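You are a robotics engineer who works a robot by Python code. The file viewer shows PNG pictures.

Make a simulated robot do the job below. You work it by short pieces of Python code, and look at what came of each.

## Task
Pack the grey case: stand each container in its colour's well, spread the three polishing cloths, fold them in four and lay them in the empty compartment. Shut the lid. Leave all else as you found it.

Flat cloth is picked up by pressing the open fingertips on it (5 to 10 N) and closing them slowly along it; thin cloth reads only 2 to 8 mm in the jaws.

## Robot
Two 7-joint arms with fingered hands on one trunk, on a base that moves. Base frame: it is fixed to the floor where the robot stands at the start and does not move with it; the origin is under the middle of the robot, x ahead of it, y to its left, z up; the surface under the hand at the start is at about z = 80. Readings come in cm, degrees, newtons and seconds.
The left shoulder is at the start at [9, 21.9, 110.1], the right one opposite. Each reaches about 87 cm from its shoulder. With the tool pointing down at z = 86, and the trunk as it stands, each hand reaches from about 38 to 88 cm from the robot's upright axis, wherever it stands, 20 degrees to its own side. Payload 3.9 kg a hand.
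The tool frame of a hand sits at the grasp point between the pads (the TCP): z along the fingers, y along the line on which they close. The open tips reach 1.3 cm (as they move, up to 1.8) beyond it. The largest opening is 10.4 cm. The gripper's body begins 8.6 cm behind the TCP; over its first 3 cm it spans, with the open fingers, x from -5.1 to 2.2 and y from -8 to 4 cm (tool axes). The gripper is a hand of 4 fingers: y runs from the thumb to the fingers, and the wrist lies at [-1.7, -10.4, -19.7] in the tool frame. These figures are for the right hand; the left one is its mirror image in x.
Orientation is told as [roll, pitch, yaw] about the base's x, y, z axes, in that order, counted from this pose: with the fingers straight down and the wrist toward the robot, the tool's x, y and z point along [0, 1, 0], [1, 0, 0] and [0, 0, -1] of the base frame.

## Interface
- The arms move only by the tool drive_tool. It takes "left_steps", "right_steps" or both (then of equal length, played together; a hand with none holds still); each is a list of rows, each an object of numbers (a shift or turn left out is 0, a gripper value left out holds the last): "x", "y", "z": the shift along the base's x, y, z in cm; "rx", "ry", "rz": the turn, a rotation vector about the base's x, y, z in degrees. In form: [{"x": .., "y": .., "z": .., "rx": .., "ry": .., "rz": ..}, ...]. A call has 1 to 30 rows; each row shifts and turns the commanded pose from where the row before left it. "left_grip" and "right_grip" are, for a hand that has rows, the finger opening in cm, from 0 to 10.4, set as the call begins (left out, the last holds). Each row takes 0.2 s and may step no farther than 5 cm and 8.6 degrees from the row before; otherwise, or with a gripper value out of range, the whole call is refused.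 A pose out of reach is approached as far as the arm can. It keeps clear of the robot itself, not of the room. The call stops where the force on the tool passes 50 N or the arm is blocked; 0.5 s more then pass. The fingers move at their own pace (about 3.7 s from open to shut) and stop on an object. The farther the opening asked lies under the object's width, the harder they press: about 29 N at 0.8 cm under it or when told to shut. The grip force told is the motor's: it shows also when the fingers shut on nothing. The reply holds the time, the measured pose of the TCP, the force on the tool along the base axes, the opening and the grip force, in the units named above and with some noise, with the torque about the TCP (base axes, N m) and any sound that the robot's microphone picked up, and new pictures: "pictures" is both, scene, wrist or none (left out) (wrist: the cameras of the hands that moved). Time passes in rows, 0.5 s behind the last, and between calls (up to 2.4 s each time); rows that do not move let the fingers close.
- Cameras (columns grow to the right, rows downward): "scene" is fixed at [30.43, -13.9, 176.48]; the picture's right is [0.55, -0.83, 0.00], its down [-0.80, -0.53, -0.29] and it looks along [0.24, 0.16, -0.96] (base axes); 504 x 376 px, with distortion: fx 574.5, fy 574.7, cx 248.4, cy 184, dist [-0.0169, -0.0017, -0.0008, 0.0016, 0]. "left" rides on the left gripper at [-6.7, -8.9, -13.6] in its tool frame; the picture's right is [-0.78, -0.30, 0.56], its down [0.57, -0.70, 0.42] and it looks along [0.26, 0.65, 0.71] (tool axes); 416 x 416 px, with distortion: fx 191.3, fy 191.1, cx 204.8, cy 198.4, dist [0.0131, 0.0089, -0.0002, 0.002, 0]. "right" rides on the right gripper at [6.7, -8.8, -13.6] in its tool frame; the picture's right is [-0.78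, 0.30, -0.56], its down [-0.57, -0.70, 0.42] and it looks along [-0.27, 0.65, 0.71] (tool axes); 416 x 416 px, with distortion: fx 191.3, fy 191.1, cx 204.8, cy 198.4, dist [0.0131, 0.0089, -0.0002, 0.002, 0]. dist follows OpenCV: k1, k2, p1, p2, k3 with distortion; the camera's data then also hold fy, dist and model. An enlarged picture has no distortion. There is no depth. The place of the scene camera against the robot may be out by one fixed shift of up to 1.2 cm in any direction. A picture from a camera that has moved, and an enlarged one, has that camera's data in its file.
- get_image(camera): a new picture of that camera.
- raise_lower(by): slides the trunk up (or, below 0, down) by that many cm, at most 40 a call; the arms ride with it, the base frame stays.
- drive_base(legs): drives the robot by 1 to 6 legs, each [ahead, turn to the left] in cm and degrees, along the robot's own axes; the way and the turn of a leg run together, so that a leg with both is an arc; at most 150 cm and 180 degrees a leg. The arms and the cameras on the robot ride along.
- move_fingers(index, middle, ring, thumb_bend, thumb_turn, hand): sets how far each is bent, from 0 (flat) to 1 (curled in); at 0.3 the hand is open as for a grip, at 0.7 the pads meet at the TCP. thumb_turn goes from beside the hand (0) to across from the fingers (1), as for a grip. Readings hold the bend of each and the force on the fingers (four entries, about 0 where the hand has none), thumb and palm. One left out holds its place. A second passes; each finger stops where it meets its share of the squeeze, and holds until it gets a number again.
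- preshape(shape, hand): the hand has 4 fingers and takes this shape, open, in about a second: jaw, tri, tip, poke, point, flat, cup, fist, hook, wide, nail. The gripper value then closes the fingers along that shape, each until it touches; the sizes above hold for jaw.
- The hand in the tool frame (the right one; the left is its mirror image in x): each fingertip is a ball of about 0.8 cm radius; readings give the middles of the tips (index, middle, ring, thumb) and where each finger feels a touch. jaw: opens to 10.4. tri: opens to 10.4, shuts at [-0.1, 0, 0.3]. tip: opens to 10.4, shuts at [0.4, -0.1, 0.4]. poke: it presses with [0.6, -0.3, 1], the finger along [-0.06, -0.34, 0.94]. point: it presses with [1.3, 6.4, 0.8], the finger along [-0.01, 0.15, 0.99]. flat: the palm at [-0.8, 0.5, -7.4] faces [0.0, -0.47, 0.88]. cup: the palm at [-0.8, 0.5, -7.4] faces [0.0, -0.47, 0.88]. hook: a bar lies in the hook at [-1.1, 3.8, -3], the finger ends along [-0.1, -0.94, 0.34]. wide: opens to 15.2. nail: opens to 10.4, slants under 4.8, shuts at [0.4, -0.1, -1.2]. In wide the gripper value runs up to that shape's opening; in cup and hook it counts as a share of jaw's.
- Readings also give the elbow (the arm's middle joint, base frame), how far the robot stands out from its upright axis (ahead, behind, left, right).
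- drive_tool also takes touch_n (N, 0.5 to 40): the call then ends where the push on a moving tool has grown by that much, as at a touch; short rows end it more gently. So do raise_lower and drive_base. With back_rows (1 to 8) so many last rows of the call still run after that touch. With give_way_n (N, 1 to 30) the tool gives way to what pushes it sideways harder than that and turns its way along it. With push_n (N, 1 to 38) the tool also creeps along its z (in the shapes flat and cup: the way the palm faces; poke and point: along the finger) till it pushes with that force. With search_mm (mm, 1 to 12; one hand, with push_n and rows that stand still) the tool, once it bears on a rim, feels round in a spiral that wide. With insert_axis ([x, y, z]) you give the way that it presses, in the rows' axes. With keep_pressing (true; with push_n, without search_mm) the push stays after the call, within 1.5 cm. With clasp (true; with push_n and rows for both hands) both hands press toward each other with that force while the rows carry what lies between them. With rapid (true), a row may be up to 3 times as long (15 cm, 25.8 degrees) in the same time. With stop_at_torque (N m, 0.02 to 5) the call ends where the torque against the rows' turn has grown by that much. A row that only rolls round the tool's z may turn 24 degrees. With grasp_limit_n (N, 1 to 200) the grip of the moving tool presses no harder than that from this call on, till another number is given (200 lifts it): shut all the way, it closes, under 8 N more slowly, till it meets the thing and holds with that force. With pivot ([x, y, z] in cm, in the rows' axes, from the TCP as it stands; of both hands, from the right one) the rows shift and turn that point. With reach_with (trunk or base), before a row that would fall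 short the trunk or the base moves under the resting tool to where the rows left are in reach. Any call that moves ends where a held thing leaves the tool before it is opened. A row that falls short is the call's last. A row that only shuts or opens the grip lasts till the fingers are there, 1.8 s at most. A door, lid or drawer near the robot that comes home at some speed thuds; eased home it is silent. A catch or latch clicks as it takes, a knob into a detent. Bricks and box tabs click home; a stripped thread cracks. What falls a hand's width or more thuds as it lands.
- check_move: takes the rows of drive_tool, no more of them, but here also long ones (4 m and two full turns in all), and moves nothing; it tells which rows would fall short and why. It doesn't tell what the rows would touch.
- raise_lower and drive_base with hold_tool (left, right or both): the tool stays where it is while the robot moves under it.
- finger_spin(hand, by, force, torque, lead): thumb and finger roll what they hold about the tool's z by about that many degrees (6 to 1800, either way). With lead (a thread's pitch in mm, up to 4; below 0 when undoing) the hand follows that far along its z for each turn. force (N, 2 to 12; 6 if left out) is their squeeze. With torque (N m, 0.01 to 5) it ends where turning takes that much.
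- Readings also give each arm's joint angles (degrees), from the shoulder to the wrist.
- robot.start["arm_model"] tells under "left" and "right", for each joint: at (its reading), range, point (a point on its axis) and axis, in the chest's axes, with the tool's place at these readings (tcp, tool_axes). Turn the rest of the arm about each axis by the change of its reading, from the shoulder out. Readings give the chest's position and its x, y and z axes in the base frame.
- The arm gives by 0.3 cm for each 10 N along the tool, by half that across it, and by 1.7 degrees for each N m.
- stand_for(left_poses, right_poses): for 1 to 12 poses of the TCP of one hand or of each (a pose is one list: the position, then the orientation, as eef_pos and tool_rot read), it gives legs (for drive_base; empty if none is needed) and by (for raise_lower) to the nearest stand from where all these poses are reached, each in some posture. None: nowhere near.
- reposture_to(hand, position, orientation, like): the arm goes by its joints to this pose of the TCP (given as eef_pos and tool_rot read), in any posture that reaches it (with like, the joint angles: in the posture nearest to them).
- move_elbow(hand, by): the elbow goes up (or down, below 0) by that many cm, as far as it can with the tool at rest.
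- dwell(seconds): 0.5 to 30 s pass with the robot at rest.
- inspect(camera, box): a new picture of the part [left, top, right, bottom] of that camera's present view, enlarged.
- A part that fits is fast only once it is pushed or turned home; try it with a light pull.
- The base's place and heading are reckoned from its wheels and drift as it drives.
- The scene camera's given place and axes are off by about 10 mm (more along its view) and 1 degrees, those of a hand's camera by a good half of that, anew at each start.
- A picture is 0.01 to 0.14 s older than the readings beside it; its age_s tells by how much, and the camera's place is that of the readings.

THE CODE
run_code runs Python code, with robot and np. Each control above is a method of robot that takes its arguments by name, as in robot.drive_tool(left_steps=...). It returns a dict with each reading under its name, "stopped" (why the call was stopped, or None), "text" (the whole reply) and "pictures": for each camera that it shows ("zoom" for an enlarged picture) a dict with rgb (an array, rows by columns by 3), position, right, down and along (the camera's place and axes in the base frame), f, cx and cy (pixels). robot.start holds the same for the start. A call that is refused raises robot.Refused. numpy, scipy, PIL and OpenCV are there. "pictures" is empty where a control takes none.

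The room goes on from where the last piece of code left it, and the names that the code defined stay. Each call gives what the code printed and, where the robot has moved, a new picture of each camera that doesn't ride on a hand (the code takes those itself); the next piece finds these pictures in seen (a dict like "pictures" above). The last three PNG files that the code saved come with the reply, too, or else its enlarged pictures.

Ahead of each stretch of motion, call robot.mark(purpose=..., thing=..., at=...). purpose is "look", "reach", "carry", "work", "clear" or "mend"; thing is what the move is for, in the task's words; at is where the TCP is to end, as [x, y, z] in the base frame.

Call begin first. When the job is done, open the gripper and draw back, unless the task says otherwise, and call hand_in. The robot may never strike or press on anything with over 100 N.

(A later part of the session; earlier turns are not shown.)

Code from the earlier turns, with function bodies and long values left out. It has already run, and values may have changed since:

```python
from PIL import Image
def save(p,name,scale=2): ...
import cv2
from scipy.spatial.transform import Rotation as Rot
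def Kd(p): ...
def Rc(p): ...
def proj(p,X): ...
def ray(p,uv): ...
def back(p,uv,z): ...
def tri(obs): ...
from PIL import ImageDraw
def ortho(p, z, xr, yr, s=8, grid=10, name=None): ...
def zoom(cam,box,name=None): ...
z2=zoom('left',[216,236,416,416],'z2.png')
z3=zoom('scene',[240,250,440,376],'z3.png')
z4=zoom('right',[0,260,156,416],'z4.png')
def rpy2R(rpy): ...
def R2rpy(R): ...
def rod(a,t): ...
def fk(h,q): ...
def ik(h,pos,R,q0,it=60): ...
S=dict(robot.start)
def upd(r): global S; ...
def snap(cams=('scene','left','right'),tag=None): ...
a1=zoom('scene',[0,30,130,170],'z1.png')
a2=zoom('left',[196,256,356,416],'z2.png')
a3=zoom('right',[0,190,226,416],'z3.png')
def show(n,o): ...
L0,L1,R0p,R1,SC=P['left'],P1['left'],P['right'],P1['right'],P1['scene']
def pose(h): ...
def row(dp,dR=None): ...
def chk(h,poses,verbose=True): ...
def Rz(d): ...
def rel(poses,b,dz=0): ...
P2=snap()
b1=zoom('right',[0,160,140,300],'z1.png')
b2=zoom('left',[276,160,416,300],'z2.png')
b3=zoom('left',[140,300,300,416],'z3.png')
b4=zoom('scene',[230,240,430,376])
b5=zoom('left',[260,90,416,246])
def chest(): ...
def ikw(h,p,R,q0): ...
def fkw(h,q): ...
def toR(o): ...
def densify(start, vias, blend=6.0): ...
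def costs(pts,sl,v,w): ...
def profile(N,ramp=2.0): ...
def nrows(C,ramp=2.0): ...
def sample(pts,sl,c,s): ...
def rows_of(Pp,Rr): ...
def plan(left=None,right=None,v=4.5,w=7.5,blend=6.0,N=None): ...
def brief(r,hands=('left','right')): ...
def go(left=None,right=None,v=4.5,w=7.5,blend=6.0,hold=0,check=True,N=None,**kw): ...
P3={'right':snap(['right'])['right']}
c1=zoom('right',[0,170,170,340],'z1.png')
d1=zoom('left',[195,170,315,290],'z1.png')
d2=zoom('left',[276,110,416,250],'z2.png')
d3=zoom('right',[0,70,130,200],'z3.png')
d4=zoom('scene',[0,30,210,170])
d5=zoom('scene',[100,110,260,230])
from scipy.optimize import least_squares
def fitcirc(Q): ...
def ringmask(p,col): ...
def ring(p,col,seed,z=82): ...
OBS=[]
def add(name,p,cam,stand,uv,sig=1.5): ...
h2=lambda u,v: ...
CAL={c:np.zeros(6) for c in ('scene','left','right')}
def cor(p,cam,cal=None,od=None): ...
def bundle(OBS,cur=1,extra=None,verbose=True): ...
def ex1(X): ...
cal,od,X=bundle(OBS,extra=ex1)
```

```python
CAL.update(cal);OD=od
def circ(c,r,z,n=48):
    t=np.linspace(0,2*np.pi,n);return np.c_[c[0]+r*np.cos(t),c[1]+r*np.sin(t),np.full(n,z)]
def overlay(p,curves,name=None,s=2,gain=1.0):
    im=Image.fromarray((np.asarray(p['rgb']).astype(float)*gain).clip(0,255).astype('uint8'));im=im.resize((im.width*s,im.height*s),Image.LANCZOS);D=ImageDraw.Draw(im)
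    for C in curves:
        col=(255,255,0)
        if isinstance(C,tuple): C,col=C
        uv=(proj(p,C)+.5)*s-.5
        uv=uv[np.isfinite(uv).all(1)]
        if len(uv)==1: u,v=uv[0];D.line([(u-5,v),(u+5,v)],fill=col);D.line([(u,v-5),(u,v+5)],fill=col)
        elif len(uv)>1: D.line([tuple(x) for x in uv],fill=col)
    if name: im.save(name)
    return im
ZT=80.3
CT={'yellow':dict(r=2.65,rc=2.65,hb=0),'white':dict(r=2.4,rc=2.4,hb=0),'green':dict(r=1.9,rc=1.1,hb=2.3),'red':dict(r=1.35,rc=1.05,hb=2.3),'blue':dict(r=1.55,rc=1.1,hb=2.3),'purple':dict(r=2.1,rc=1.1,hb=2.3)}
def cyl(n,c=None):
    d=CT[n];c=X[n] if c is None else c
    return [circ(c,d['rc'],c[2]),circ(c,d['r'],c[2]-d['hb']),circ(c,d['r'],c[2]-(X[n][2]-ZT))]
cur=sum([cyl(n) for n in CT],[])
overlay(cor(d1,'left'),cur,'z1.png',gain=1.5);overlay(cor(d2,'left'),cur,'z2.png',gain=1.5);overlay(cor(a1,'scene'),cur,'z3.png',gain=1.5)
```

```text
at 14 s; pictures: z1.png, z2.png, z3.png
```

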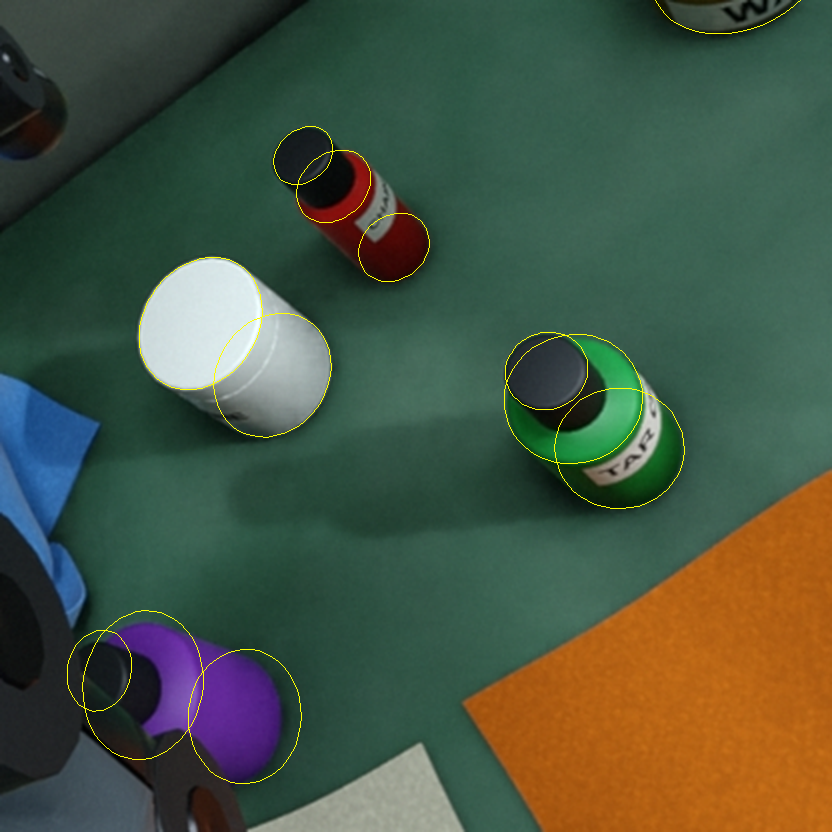

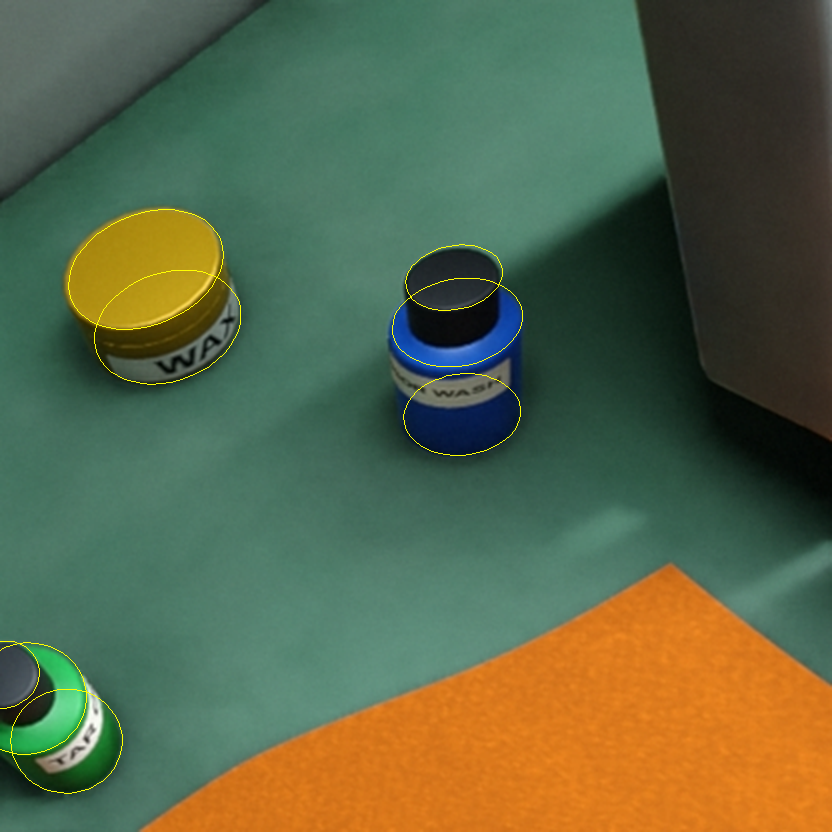

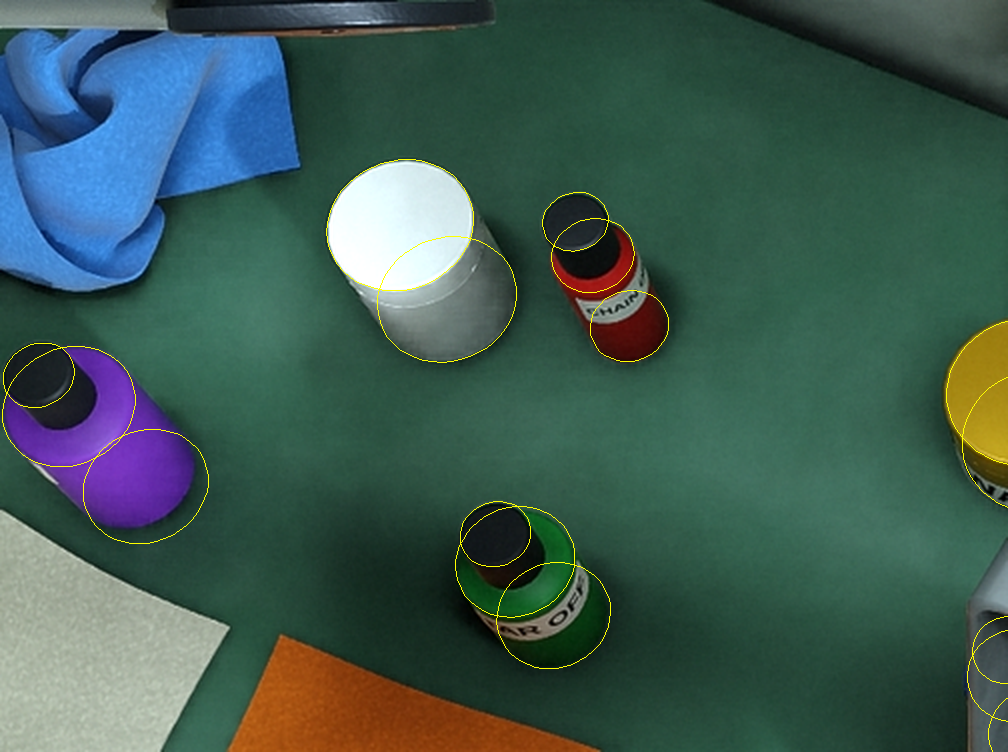

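```python
X['purple']=back(cor(a1,'scene'),(19,187),87.9)[0];print(X['purple'])
robot.mark(purpose='reach',thing='purple container',at=[42.3,44.9,85])
r=upd(robot.preshape(shape='tri',hand='left'));print(r['left_fingertips'],r['left_bend'],r['left_width'])
pp=X['purple']
go(left=[((pp[0],pp[1],96),(0,0,10))],left_grip=7.5,hold=1)
print(S['left_fingertips'])
P4=snap(['left'])
e1=zoom('left',[130,160,330,360])
overlay(cor(e1,'left'),sum([cyl(n) for n in CT],[]),'z1.png',gain=1.5)
save(P4['left'],'left.png')
```

```text
[42.33062198 44.93757972 87.9       ]
[[-1.16, 5.94, 0.3], [1.09, 5.96, 0.37], [2.95, -0.82, -5.1], [0.06, -5.94, 0.11]] [0.3, 0.3, 0.93, 0.3, 0.98] 10.37
t 16.2 stopped: None
  left [42.43, 44.94, 95.99] [-0.1, 0.0, 10.2] F [0.0, 0.2, -0.2] w 7.37 g 0.0 ff [0.0, 0.0, 0.0, 0.1, 0.1, 0.0] q [-46, 74, 27, 120, 51, -50, 45]
  > left joints allow a turn about the tool's z of: [200.0, -130.0]
[[-1.11, 4.5, 0.33], [1.1, 4.43, 0.36], [2.99, -0.8, -5.45], [0.04, -4.7, 0.3]]
at 16 s; pictures: scene, z1.png, left.png
```

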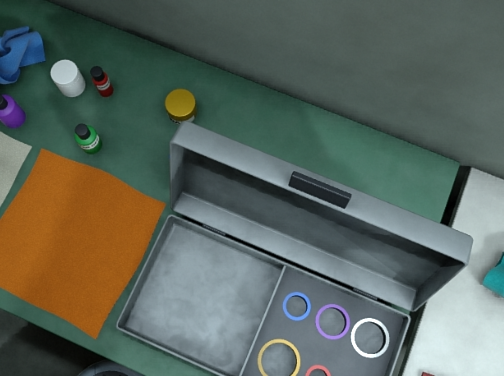

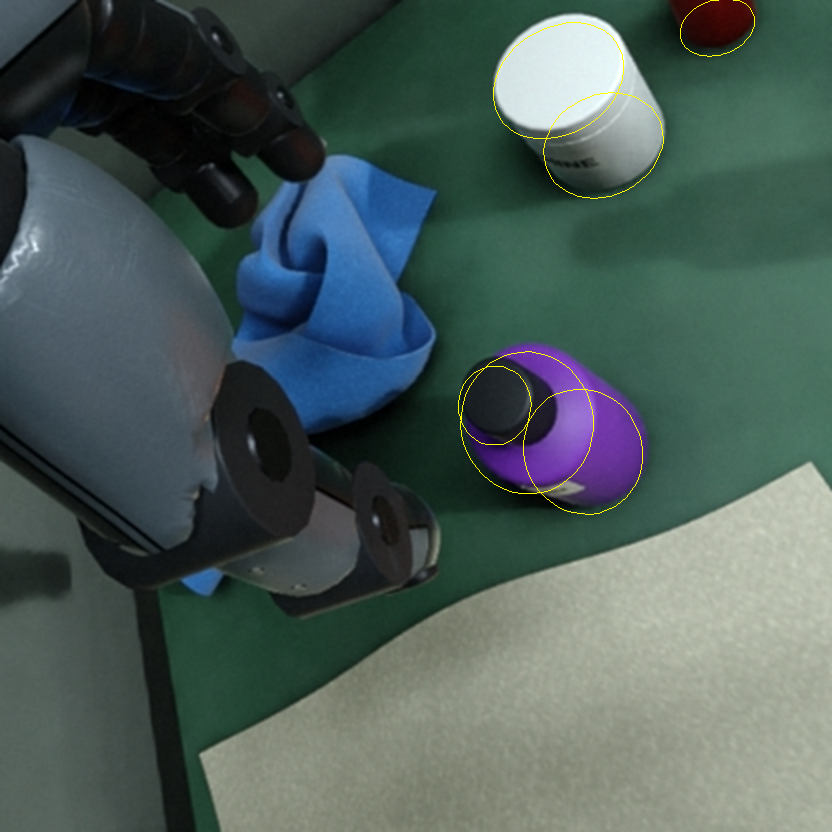

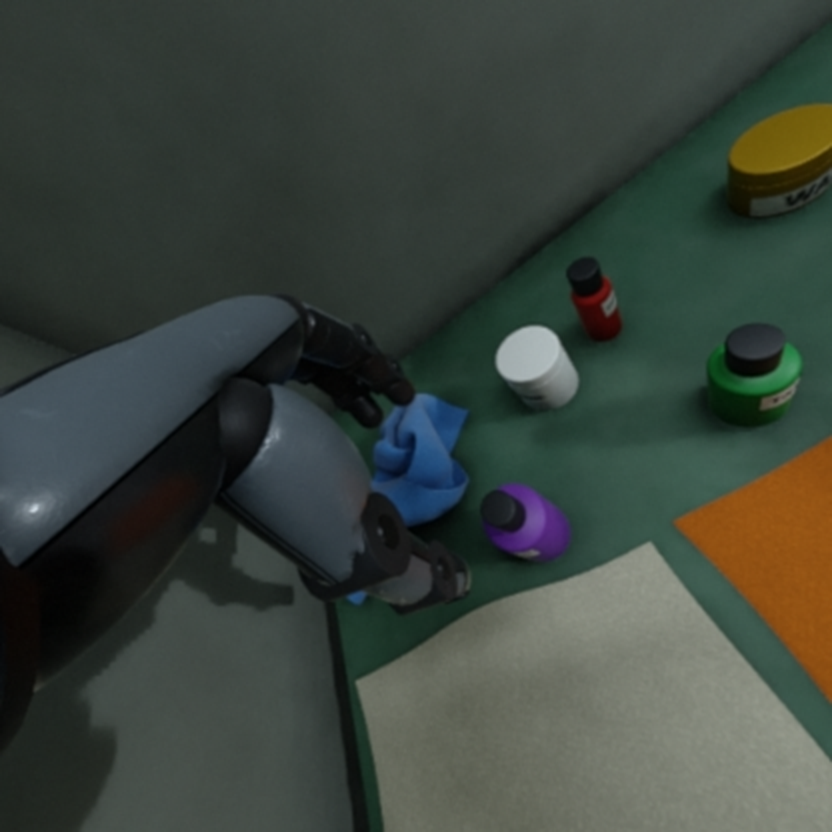

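```python
def tips(h):
    p,R=pose(h);return np.array(S[h+'_fingertips'])@R.T+p
def ball(p,c,r=0.8):
    v=c-np.array(p['position']);v/=np.linalg.norm(v);a=np.cross(v,[0,0,1.]);a/=np.linalg.norm(a);b=np.cross(v,a)
    t=np.linspace(0,2*np.pi,40);return c+r*(np.outer(np.cos(t),a)+np.outer(np.sin(t),b))
e2=zoom('left',[160,170,240,250])
e3=zoom('left',[230,110,416,296])
q=cor(e2,'left')
overlay(q,[ball(q,c) for c in tips('left')]+[(ball(e2,c),(255,0,0)) for c in tips('left')][:0],'z1.png',gain=2.2)
overlay(cor(e3,'left'),sum([cyl(n) for n in CT],[]),'z2.png',gain=1.5)
print(proj(e2,tips('left')),proj(q,tips('left')))
```

```text
[[ 209.07533398  135.07270943]
 [ 129.34142431  199.00712119]
 [-152.49965432  391.14735486]
 [ 324.34069689  616.73766356]] [[ 248.81656855  135.47708148]
 [ 167.76820534  199.48480132]
 [-101.67292156  395.0376368 ]
 [ 375.26902299  623.82034689]]
at 16 s; pictures: z1.png, z2.png
```

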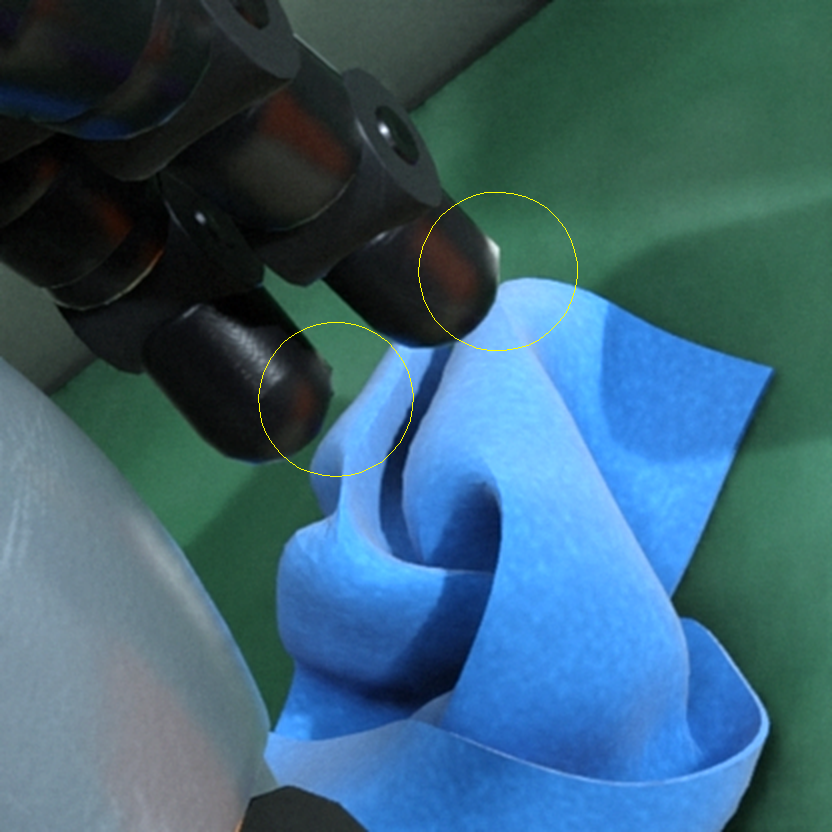

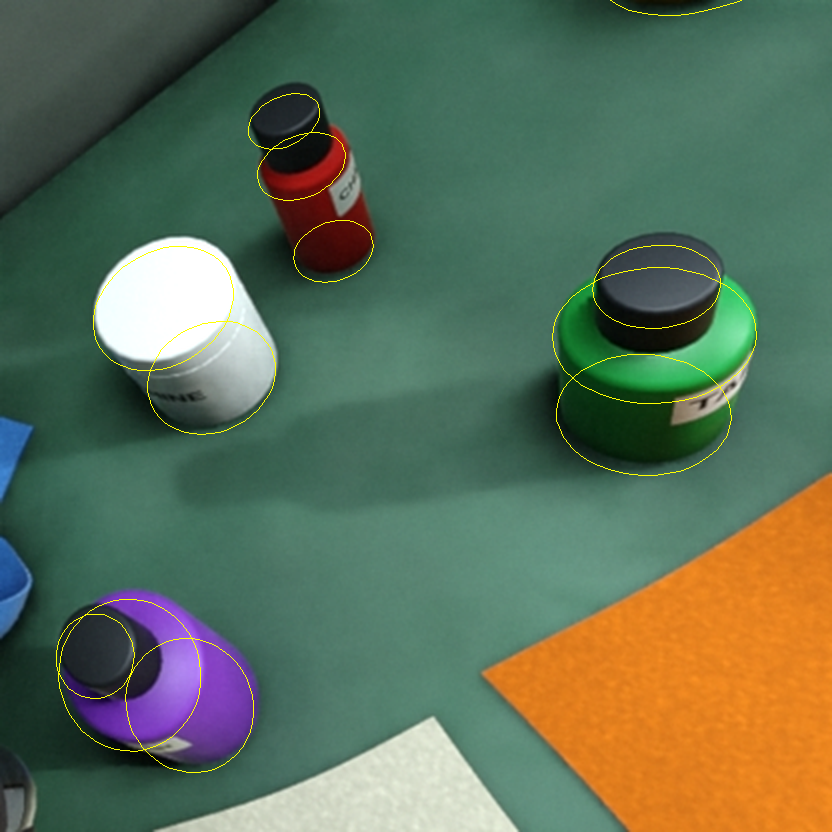

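```python
for n,p,cam,st,uv in [('purple',e3,'left',1,h2(97,646)),('white',e3,'left',1,h2(166,299)),('red',e3,'left',1,h2(287,111)),('green',e3,'left',1,h2(660,274)),
  ('or_fl',e3,'left',1,h2(481,674)),('wh_fr',e3,'left',1,h2(434,716)),('bl_c',e3,'left',1,h2(33,428))]: add(n,p,cam,st,uv,1.5)
OBS=[o for o in OBS if not(o[0]=='purple' and o[1] is d1)]
FIX=[(e2,'left',tips('left')[0],(210,135),6),(e2,'left',tips('left')[1],(130,197),6)]
def bundle(OBS,cur=1,extra=None,verbose=True,FIX=FIX):
    names=sorted({o[0] for o in OBS});names=[n for n in names if sum(o[0]==n for o in OBS)>1]
    O=[o for o in OBS if o[0] in names]
    stands=sorted({o[3] for o in O if o[2]!='scene'}-{cur})
    views={}
    for o in O:
        if o[2]!='scene': views.setdefault(tuple(np.round(o[1]['position'],0)),len(views))
    X0=np.array([tri([(o[1],o[4]) for o in O if o[0]==n])[0] for n in names])
    ns=len(stands);nv=len(views)
    def unpack(x): return dict(zip(('scene','left','right'),x[:18].reshape(3,6))),dict(zip(stands,x[18:18+3*ns].reshape(-1,3))),x[18+3*ns:18+3*ns+6*nv].reshape(-1,6),dict(zip(names,x[18+3*ns+6*nv:].reshape(-1,3)))
    def f(x):
        cal,od,vw,X=unpack(x);r=[]
        for n,p,cam,st,uv,sg in O:
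            c=cal[cam] if cam=='scene' else cal[cam]+vw[views[tuple(np.round(p['position'],0))]]
            q=cor(p,cam,c,od.get(st) if cam!='scene' else None)
            sg2=sg if 'dist' not in p else sg*0.6
            r+=list((proj(q,X[n])[0]-uv)/sg2)
        for p,cam,Xf,uv,sg in FIX: r+=list((proj(cor(p,cam,cal[cam]),Xf)[0]-uv)/sg)
        r+=list(cal['scene']/[1,1,1.5,1,1,1])
        r+=list(cal['left']/[.3,.3,.4,.5,.5,.5])+list(cal['right']/[.5,.5,.6,.6,.6,.6])
        for s_ in stands: r+=list(od[s_]/[1,1,1])
        r+=list((vw/[.15,.15,.15,.2,.2,.2]).ravel())
        if extra: r+=list(extra(X))
        return np.array(r)
    x0=np.r_[np.zeros(18+3*ns+6*nv),X0.ravel()]
    s=least_squares(f,x0,loss='soft_l1',f_scale=2)
    cal,od,vw,X=unpack(s.x)
    cov=np.linalg.pinv(s.jac.T@s.jac);sd=unpack(np.sqrt(np.diag(cov)))
    if verbose:
        for c in cal: print(c,np.round(cal[c],2))
        print('odo',od)
        for k,i in views.items(): print('view',np.array(k),np.round(vw[i],2))
        for n in names: print(n,np.round(X[n],2),np.round(sd[3][n],2))
        rr=f(s.x)[:2*len(O)].reshape(-1,2)
        for o,e in zip(O,rr):
            if np.linalg.norm(e)>2: print('big',o[0],o[2],o[3],np.round(e,1))
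    return cal,od,X
cal,od,X=bundle(OBS,extra=ex1);CAL.update(cal);OD=od
print(back(cor(e3,'left'),h2(97,646),X['purple'][2]))
```

```text
scene [-0.09 -0.25  0.26 -0.16  0.4  -0.01]
left [ 0.13 -0.03  0.26 -0.14 -0.58 -0.01]
right [-0.21  0.6   0.36 -0.31  0.01 -0.29]
odo {0: array([ 0.19118128, -0.25573914,  0.32820983])}
view [ 45. -25. 135.] [ 0.01  0.04 -0.02 -0.03  0.02  0.  ]
view [ 26. -34. 135.] [ 0.04 -0.02  0.1   0.07  0.1  -0.05]
view [ 38.  -4. 138.] [-0.02  0.    0.06 -0.06 -0.03 -0.03]
view [ 29. -54. 126.] [-0.1   0.   -0.08 -0.01 -0.21  0.  ]
view [ 50.   7. 123.] [-0.05 -0.05 -0.06 -0.02 -0.04 -0.03]
view [ 30.  24. 122.] [ 0.02 -0.05  0.02  0.13 -0.01  0.09]
view [ 50.   7. 138.] [-0.04  0.04  0.05 -0.04 -0.09 -0.04]
view [ 45. -25. 120.] [ 0.04  0.03  0.03 -0.06  0.07  0.02]
view [ 35.  37. 110.] [-0.02  0.05 -0.04 -0.03 -0.01  0.01]
bl_c [54.43 46.74 80.18] [0.33 0.32 0.41]
blue [51.53 13.36 87.88] [0.28 0.2  0.41]
green [46.05 29.11 87.18] [0.26 0.21 0.35]
or_fl [40.52 36.24 80.16] [0.26 0.25 0.41]
or_fr [44.44 11.72 80.18] [0.27 0.2  0.39]
purple [42.34 44.22 87.63] [0.3  0.33 0.56]
red [55.86 33.45 87.59] [0.3  0.23 0.37]
ring_blue [ 41.75 -16.26  83.14] [0.28 0.21 0.5 ]
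ring_green [ 35.19 -30.33  83.13] [0.29 0.25 0.5 ]
ring_purple [ 42.82 -22.29  83.13] [0.28 0.23 0.5 ]
ring_white [ 43.94 -28.55  83.14] [0.29 0.24 0.5 ]
sock [ 44.31 -38.52  81.07] [0.32 0.29 0.54]
sock2 [ 38.92 -40.06  81.26] [0.32 0.29 0.53]
tab_r [ 79.14 -27.51  80.05] [0.45 0.3  0.43]
wh_fr [39.79 37.83 80.16] [0.26 0.26 0.41]
white [53.2  39.26 85.47] [0.3  0.26 0.39]
wtab [ 79.28 -29.31  80.72] [0.5  0.31 0.64]
yellow [60.14 19.27 83.98] [0.31 0.22 0.44]
[[42.40791939 44.18086924 87.62631041]]
at 16 s; pictures: none, as the robot has not moved
```

```python
ZT=80.0
robot.mark(purpose='reach',thing='purple container',at=[42.4,44.2,84.7])
go(left=[((42.4,44.2,90),(0,0,10)),((42.4,44.2,84.7),(0,0,10))],v=3,blend=3)
def grip(h,w,rows=1,**kw):
    r=upd(robot.drive_tool(**{h+'_steps':[{'x':0.0}]*rows,h+'_grip':w},**kw));brief(r,[h]);return r
r=grip('left',0,grasp_limit_n=12)
print(r['left_fingertips'])
f1=zoom('left',[130,160,330,360])
overlay(cor(f1,'left'),cyl('purple'),'z1.png',gain=1.5)
```

```text
t 17.9 stopped: None
  left [42.3, 44.18, 84.69] [-0.2, 0.0, 10.2] F [-0.1, 0.3, -0.1] w 7.37 g 0.0 ff [0.0, 0.1, 0.0, 0.0, 0.0, 0.1] q [-34, 69, 3, 110, 34, -40, 51]
  > left joints allow a turn about the tool's z of: [20.0, -100.0]
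t 20.4 stopped: None
  left [42.33, 44.18, 84.72] [0.2, 0.2, 10.2] F [-0.1, 0.2, 0.2] w 3.38 g 10.0 ff [4.8, 3.5, 0.1, 0.0, 8.6, 0.0] q [-34, 69, 3, 110, 34, -41, 52]
  > left joints allow a turn about the tool's z of: [20.0, -100.0]
[[-0.96, 2.4, 0.42], [1.04, 2.37, 0.43], [2.99, -0.75, -6.02], [0.02, -2.74, 0.32]]
at 20 s; pictures: scene, z1.png
```

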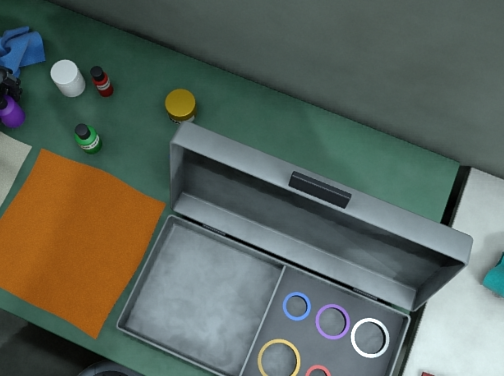

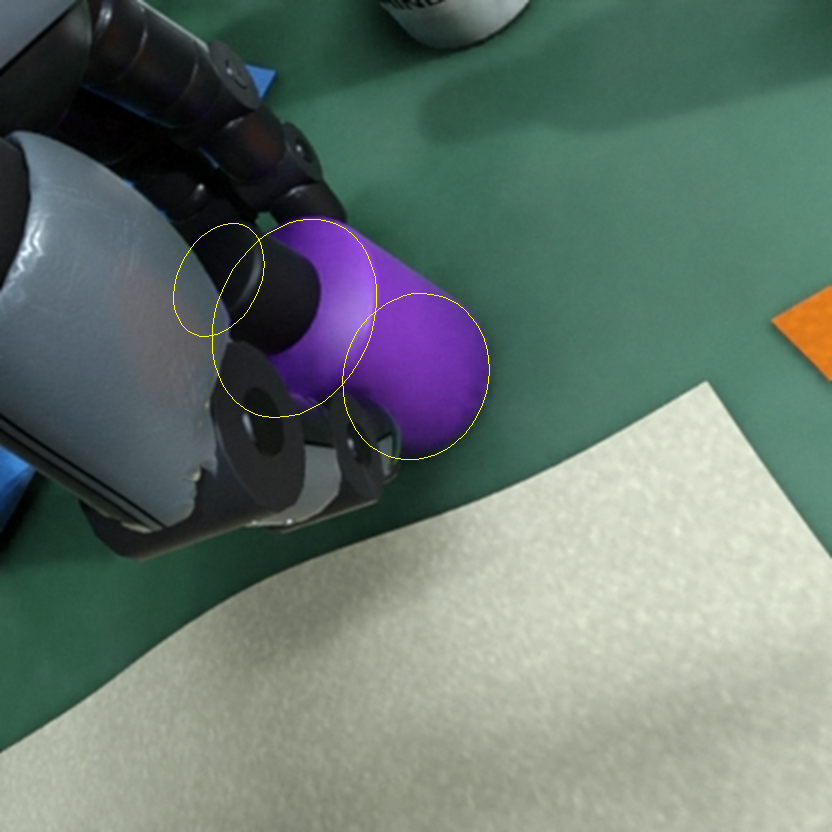

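```python
robot.mark(purpose='carry',thing='purple container',at=[42.8,-22.3,85.3])
go(left=[((42,44,93),(0,0,10),4),((38.5,25,93.5),(0,0,5),8),((38,3,93.5),(0,0,2),8),((42.8,-22.3,93),(0,0,0),3),((42.8,-22.3,89.5),(0,0,0))],hold=1)
g1=zoom('left',[150,150,350,350]);g2=zoom('right',[0,70,130,200])
RR={'blue':1.78,'purple':2.27,'white':2.6,'green':2.07,'red':1.53,'yellow':2.85}
def held(n,h,dz):
    p,R=pose(h);d=CT[n]
    return [circ((0,0),d['r'],dz)@R.T+p]
def rings(): return [(circ(X['ring_'+c],RR[c],X['ring_'+c][2]),(255,0,0)) for c in RR if 'ring_'+c in X]
overlay(cor(g1,'left'),held('purple','left',4.7)+rings(),'z1.png',gain=1.3)
overlay(cor(g2,'right'),held('purple','left',4.7)+rings(),'z2.png',gain=1.3)
print(S['left_elbow'])
```

```text
t 25.4 stopped: None
  left [42.77, -22.3, 89.51] [-0.3, -0.3, -0.2] F [-0.2, 0.1, -1.2] w 3.31 g 12.2 ff [6.3, 4.6, 0.0, 0.0, 11.0, 0.0] q [52, 9, -65, 80, 13, -89, 88]
  > left joints allow a turn about the tool's z of: [140.0, -50.0]
[23.71, 13.3, 106.57]
at 25 s; pictures: scene, z1.png, z2.png
```

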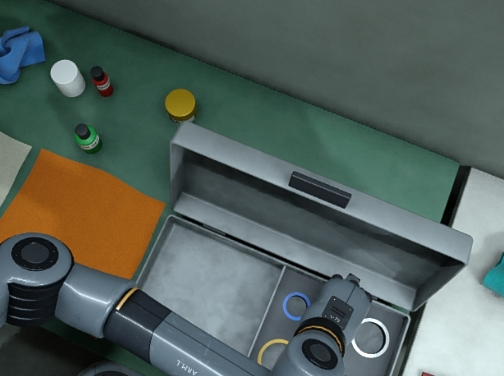

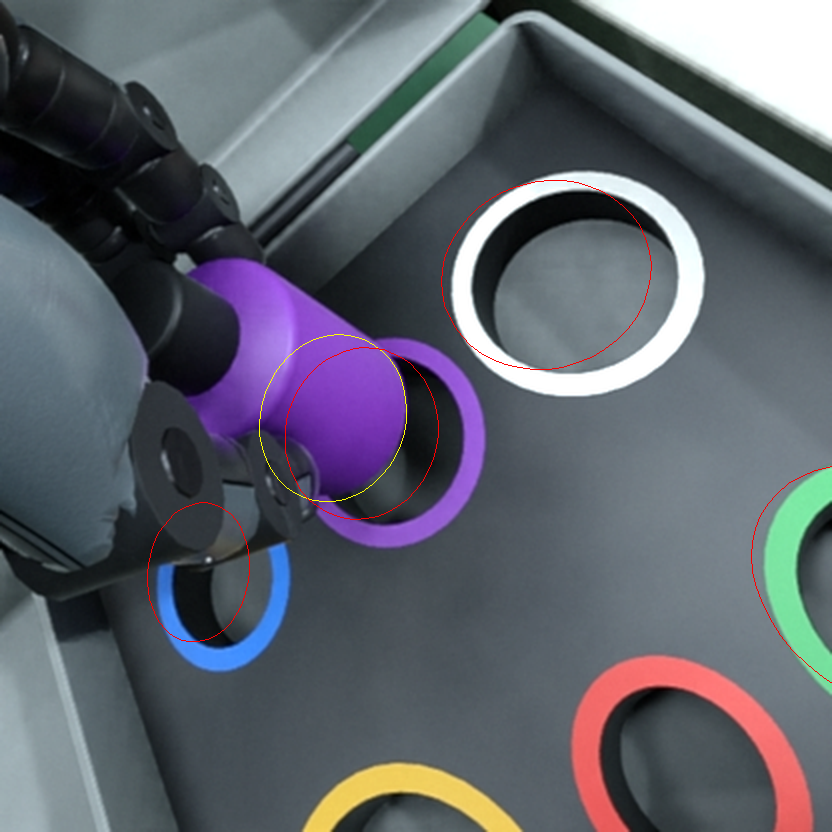

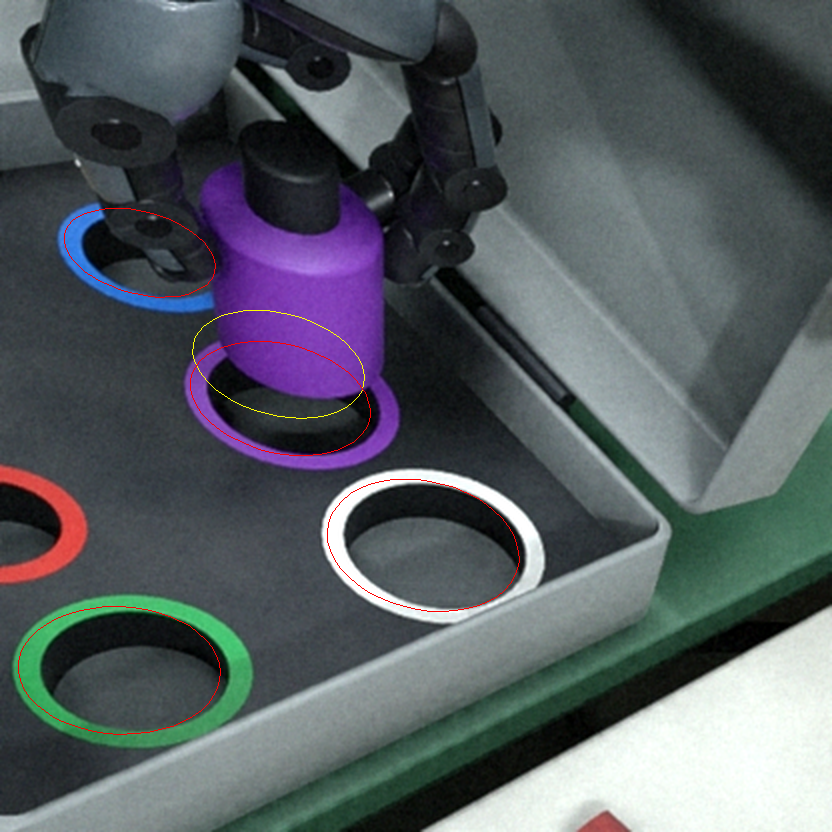

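```python
g3=zoom('left',[196,160,416,416],'z3.png')
def edge_pts(p,c,r,z,sign,col,n=72,span=0.45):
    # radial scan for the colour edge of a ring near the predicted circle; sign=+1: ring colour lies outside (inner edge), -1: inside (outer edge)
    m=cv2.GaussianBlur(ringmask(p,col).astype('f4'),(0,0),0.8);out=[]
    ts=np.linspace(-span,span,46)
    for a in np.linspace(0,2*np.pi,n,endpoint=False):
        Pt=np.c_[c[0]+(r+ts)*np.cos(a),c[1]+(r+ts)*np.sin(a),np.full(len(ts),z)]
        uv=proj(p,Pt)
        if not np.isfinite(uv).all() or uv.min()<1 or uv[:,0].max()>m.shape[1]-2 or uv[:,1].max()>m.shape[0]-2: continue
        val=cv2.remap(m,uv[:,:1].astype('f4'),uv[:,1:].astype('f4'),cv2.INTER_LINEAR).ravel()
        k=np.where((sign*(val[:-1]-.5)<0)&(sign*(val[1:]-.5)>=0))[0]
        if len(k)==1:
            k=k[0];f=(.5-val[k])/(val[k+1]-val[k]);out.append(uv[k]*(1-f)+uv[k+1]*f)
    return np.array(out)
def rfit(Q,c0,r0):
    s=least_squares(lambda x:np.linalg.norm(Q-x[:2],axis=1)-x[2],np.r_[c0[:2],r0],loss='cauchy',f_scale=0.03)
    return s.x,np.median(np.abs(s.fun))
def ringfit(p,col,c0,z,r=None):
    r=RR[col] if r is None else r
    c=np.array(c0[:2],float)
    for span in (0.7,0.35):
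        uv=edge_pts(p,c,r,z,+1,col,span=span)
        if len(uv)<12: return None
        x,e=rfit(back(p,uv,z)[:,:2],c,r);c=x[:2]
    return x,len(uv),e
q3=cor(g3,'left')
for z in (82.6,83.1):
  print('z',z);C={}
  for col,c0 in dict(white=(43.4,-28.9),purple=(42.3,-22.7),blue=(41.2,-16.6),green=(34.7,-30.7),red=(33.6,-24.9),yellow=(32.5,-18.5)).items():
    o=ringfit(q3,col,c0,z)
    if o: print(col,np.round(o[0],2),o[1],round(o[2],3));C[col]=o[0][:2]
  print([round(np.linalg.norm(C[a]-C[b]),2) for a,b in (('white','green'),('white','purple'),('white','blue'),('green','blue'))],[round(np.linalg.norm(X['ring_'+a]-X['ring_'+b]),2) for a,b in (('white','green'),('white','purple'),('white','blue'),('green','blue'))])
q2=cor(g2,'right')
for col in ('white','purple','green'):
    o=ringfit(q2,col,X['ring_'+col],83.13);print('R',col,np.round(o[0],2),o[1])
```

```text
z 82.6
white [ 43.66 -29.03   2.53] 72 0.011
purple [ 42.54 -22.68   2.22] 44 0.009
blue [ 41.4  -16.56   1.64] 44 0.011
green [ 34.78 -30.8    1.97] 64 0.006
red [ 33.8  -25.25   1.46] 72 0.008
yellow [ 32.67 -18.76   2.79] 49 0.01
[np.float64(9.05), np.float64(6.45), np.float64(12.68), np.float64(15.7)] [np.float64(8.93), np.float64(6.36), np.float64(12.48), np.float64(15.52)]
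z 83.1
white [ 43.42 -29.03   2.47] 72 0.01
purple [ 42.33 -22.83   2.16] 44 0.009
blue [ 41.22 -16.86   1.6 ] 44 0.012
green [ 34.76 -30.75   1.92] 63 0.005
red [ 33.81 -25.34   1.42] 72 0.008
yellow [ 32.7  -19.01   2.72] 49 0.01
[np.float64(8.83), np.float64(6.29), np.float64(12.36), np.float64(15.32)] [np.float64(8.93), np.float64(6.36), np.float64(12.48), np.float64(15.52)]
R white [ 44.24 -28.65   2.52] 72
R purple [ 43.12 -22.39   2.22] 50
R green [ 35.46 -30.45   1.95] 72
at 25 s; pictures: z3.png
```

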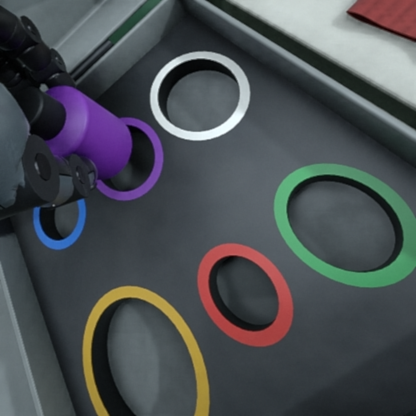

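```python
ZR=82.88
WELL={}
for col,c0 in dict(white=(43.4,-28.9),purple=(42.3,-22.7),blue=(41.2,-16.6),green=(34.7,-30.7),red=(33.6,-24.9),yellow=(32.5,-18.5)).items():
    o=ringfit(q3,col,c0,ZR);WELL[col]=o[0][:2];RR[col]=o[0][2]
print(WELL,RR)
def silh(p,b,a,r,h0,h1,arc=True):
    # visible outline of a cylinder with bottom centre b, axis a: two side lines + near bottom arc; returns 3D points and outward directions
    o=np.array(p['position']);d=o-b;d=d-a*(d@a);D=np.linalg.norm(d);e1_=d/D;e2_=np.cross(a,e1_)
    th=np.arccos(r/D);Pt=[];N=[]
    for sg in (1,-1):
        n=np.cos(th)*e1_+sg*np.sin(th)*e2_
        for hh in np.linspace(h0,h1,14): Pt.append(b+r*n+a*hh);N.append(n)
    if arc:
        for t in np.linspace(-th,th,30)[2:-2]:
            n=np.cos(t)*e1_+np.sin(t)*e2_;Pt.append(b+r*n);N.append(n)
    return np.array(Pt),np.array(N)
def snap_edges(p,Pt,N,span=0.35,thr=6):
    im=cv2.GaussianBlur(np.asarray(p['rgb']).astype('f4'),(0,0),1.0);out=[];ts=np.linspace(-span,span,41)
    for X_,n in zip(Pt,N):
        uv=proj(p,X_+np.outer(ts,n))
        if not np.isfinite(uv).all() or uv.min()<1 or uv.max()>im.shape[0]-2: out.append(None);continue
        val=cv2.remap(im,uv[:,:1].astype('f4'),uv[:,1:].astype('f4'),cv2.INTER_LINEAR)[:,0]
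        g=np.linalg.norm(val[4:]-val[:-4],axis=1);k=g.argmax()
        out.append(uv[k+2] if g[k]>thr and 0<k<len(g)-1 else None)
    return out
def fitcyl(views,b0,a0,r0,h0,h1,sig=(.5,.5,.3,.03,.03,.1),spans=(0.5,0.3,0.15)):
    x=np.zeros(6)
    def un(x):
        a=a0+np.r_[x[3:5],0];return b0+x[:3],a/np.linalg.norm(a),r0+x[5]
    for span in spans:
        E=[snap_edges(p,*silh(p,*un(x),h0,h1),span) for p in views]
        def f(x):
            res=[]
            for p,e in zip(views,E):
                Pt,N=silh(p,*un(x),h0,h1);uv=proj(p,Pt);un_=proj(p,Pt+0.05*N)-uv
                tg=proj(p,Pt+0.05*np.where(np.arange(len(Pt))[:,None]<28,un(x)[1],np.cross(un(x)[1],N)))-uv
                for i,ee in enumerate(e):
                    if ee is not None:
                        nn=np.array([-tg[i,1],tg[i,0]]);nn/=np.linalg.norm(nn)
                        res.append((uv[i]-ee)@nn/p['f']*np.linalg.norm(Pt[i]-p['position'])/0.04)
            return np.r_[res,x/np.array(sig)]
        s=least_squares(f,x,loss='cauchy',f_scale=1.0);x=s.x
    return un(x),E
def showfit(p,fit,E,h0,h1,extra,name):
    Pt,N=silh(p,*fit,h0,h1)
    im=overlay(p,[Pt[:14],Pt[14:28],Pt[28:]]+extra,gain=1.4);D=ImageDraw.Draw(im)
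    for e in E:
        if e is not None: u,v=(e+.5)*2-.5;D.ellipse([u-1.5,v-1.5,u+1.5,v+1.5],fill=(0,255,255))
    im.save(name)
def rings(): return [(circ(WELL[c],RR[c],ZR),(255,0,0)) for c in WELL]
# right camera moved into the left hand's frame by the ring offset
dR=np.r_[np.mean([WELL[c]-ringfit(q2,c,X['ring_'+c],83.13)[0][:2] for c in ('white','green','purple')],0),ZR-83.13];print('dR',dR)
def shift(p,d): q=dict(p);q['position']=np.array(p['position'])+d;return q
vl=cor(zoom('left',[165,190,285,310]),'left');vr=shift(cor(zoom('right',[10,80,80,150]),'right'),dR)
p,R=pose('left');b0=p+R@[0,0,4.7]
fit,E=fitcyl([vl,vr],b0,-R[:,2],2.07,0.5,4.0)
print('model',b0,'fit',fit)
showfit(vl,fit,E[0],0.5,4,rings(),'z1.png');showfit(vr,fit,E[1],0.5,4,rings(),'z2.png')
```

```text
{'white': array([ 43.52602507, -29.02690568]), 'purple': array([ 42.41800691, -22.76221606]), 'blue': array([ 41.29789473, -16.72631334]), 'green': array([ 34.76951796, -30.77201272]), 'red': array([ 33.80470487, -25.30120728]), 'yellow': array([ 32.68673871, -18.89938547])} {'blue': np.float64(1.612867399716244), 'purple': np.float64(2.187160526279325), 'white': np.float64(2.4983273314112004), 'green': np.float64(1.9421724375911755), 'red': np.float64(1.4374882949568035), 'yellow': np.float64(2.748018787601572)}
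dR [-0.70158049 -0.35870957 -0.25      ]
model [ 42.79452264 -22.32469478  84.81012885] fit (array([ 42.80360036, -22.45654519,  85.07284213]), array([-0.0339628 , -0.01329924,  0.99933461]), np.float64(2.0516019552640916))
at 25 s; pictures: z1.png, z2.png
```

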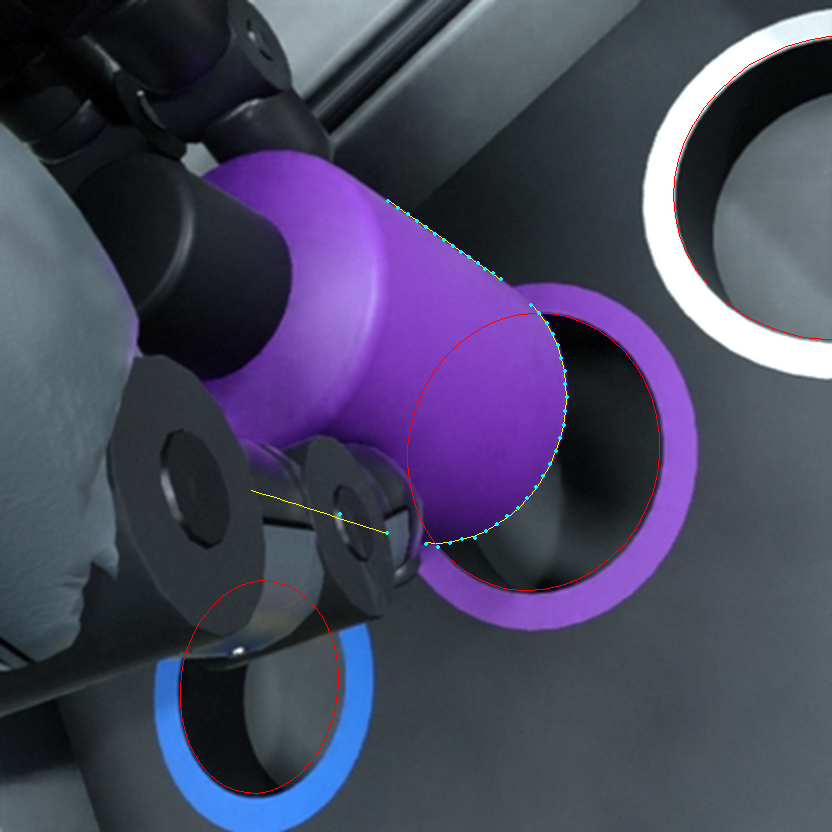

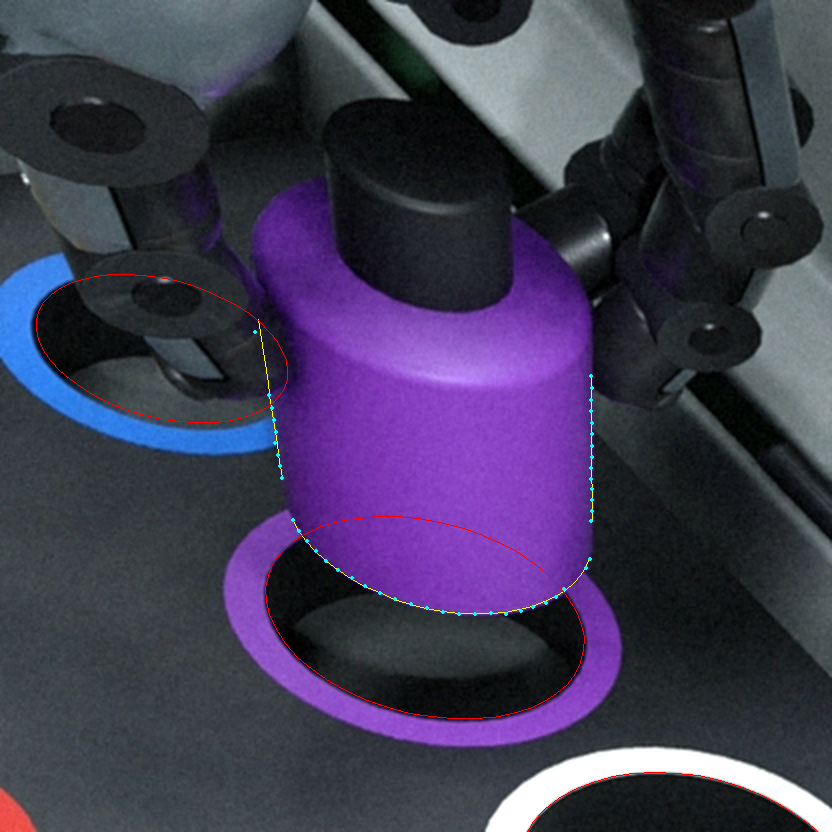

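```python
def insert(n,fit,zend,touch=5):
    b,a,r_=fit;p,R=pose('left')
    ax=np.cross(a,[0,0,1.]);dRm=Rot.from_rotvec(ax/np.linalg.norm(ax)*np.arcsin(np.linalg.norm(ax))).as_matrix()
    b1=np.r_[WELL[n],ZR+1.0];p1=b1+dRm@(p-b)
    rows=[row((p1-p)*[.6,.6,.3],Rot.from_rotvec(0.6*Rot.from_matrix(dRm).as_rotvec()).as_matrix()),row((p1-p)*[.4,.4,.7],Rot.from_rotvec(0.4*Rot.from_matrix(dRm).as_rotvec()).as_matrix())]
    k=int(np.ceil((p1[2]-zend)/0.45));rows+=[{'z':float((zend-p1[2])/k)}]*k
    r=upd(robot.drive_tool(left_steps=rows,touch_n=touch));brief(r,['left']);print('aim',np.round(p1,2));return r
robot.mark(purpose='carry',thing='purple container',at=[42.55,-22.55,85])
r=insert('purple',fit,84.6)
vr=shift(cor(zoom('right',[10,80,80,150],'z2.png'),'right'),dR);vl=zoom('left',[165,190,285,310],'z1.png')
```

```text
t 28.2 stopped: stopped in row 11 (left hand): the force on the tool changed by as much as was asked; the commanded pose now lies on the row's line, as far along as the tool got
  left [42.54, -22.52, 85.53] [-0.9, 1.6, -0.2] F [0.0, -0.4, 0.4] w 3.23 g 12.3 ff [6.7, 4.5, 0.0, 0.0, 11.3, 0.0] q [50, 7, -66, 75, 12, -84, 88]
  > left joints allow a turn about the tool's z of: [130.0, -40.0]
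  > stopped in row 11 (left hand): the force on the tool changed by as much as was asked; the commanded pose now lies on the row's line, as far along as the tool got
aim [ 42.54 -22.55  88.31]
at 28 s; pictures: scene, z2.png, z1.png
```

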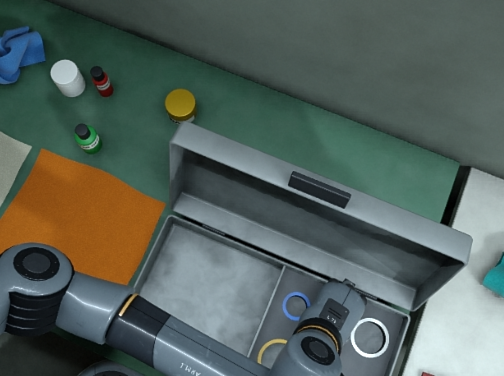

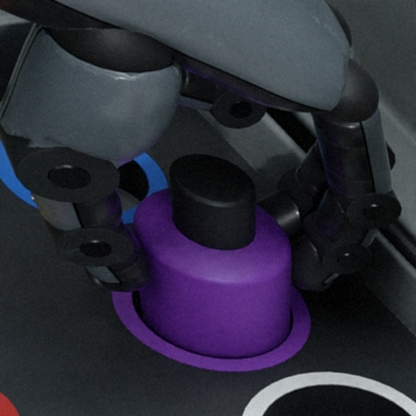

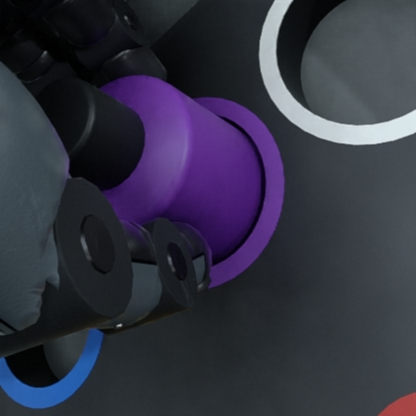

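```python
overlay(cor(g1,'left'),[circ(WELL['white'],RR['white'],80.8),circ(WELL['red'],RR['red'],80.8)],'z3.png')
robot.mark(purpose='clear',thing='purple container',at=[42.5,-22.5,93])
r=grip('left',6.0)
robot.mark(purpose='reach',thing='white container',at=[53.2,39.26,84.7])
p,R=pose('left')
go(left=[((p[0],p[1],94),(0,0,0),3.5),((38.5,2,93.5),(0,0,2),8),((40,24,93.5),(0,0,5),8),((53.2,39.26,93),(0,0,10),4),((53.2,39.26,89),(0,0,10))])
f1=zoom('left',[150,160,330,340])
overlay(cor(f1,'left'),cyl('white')+cyl('red'),'z1.png',gain=1.5)
zoom('right',[10,80,80,150],'z2.png');
```

```text
t 29.9 stopped: None
  left [42.15, -22.61, 85.78] [-1.0, 1.2, -0.3] F [-8.2, 0.1, 4.9] w 6.12 g 0.0 ff [0.0, 9.1, 0.0, 0.0, 0.0, 0.1] q [49, 7, -66, 76, 12, -84, 88]
  > left joints allow a turn about the tool's z of: [130.0, -40.0]
t 34.2 stopped: None
  left [53.59, 39.51, 88.72] [0.2, 0.6, 10.3] F [0.1, 0.4, 0.2] w 6.12 g 0.0 ff [0.0, 0.0, 0.0, 0.1, 0.1, 0.0] q [0, 78, -21, 99, 44, -47, 55]
  > left joints allow a turn about the tool's z of: [110.0, -140.0]
at 34 s; pictures: scene, z3.png, z1.png, z2.png
```

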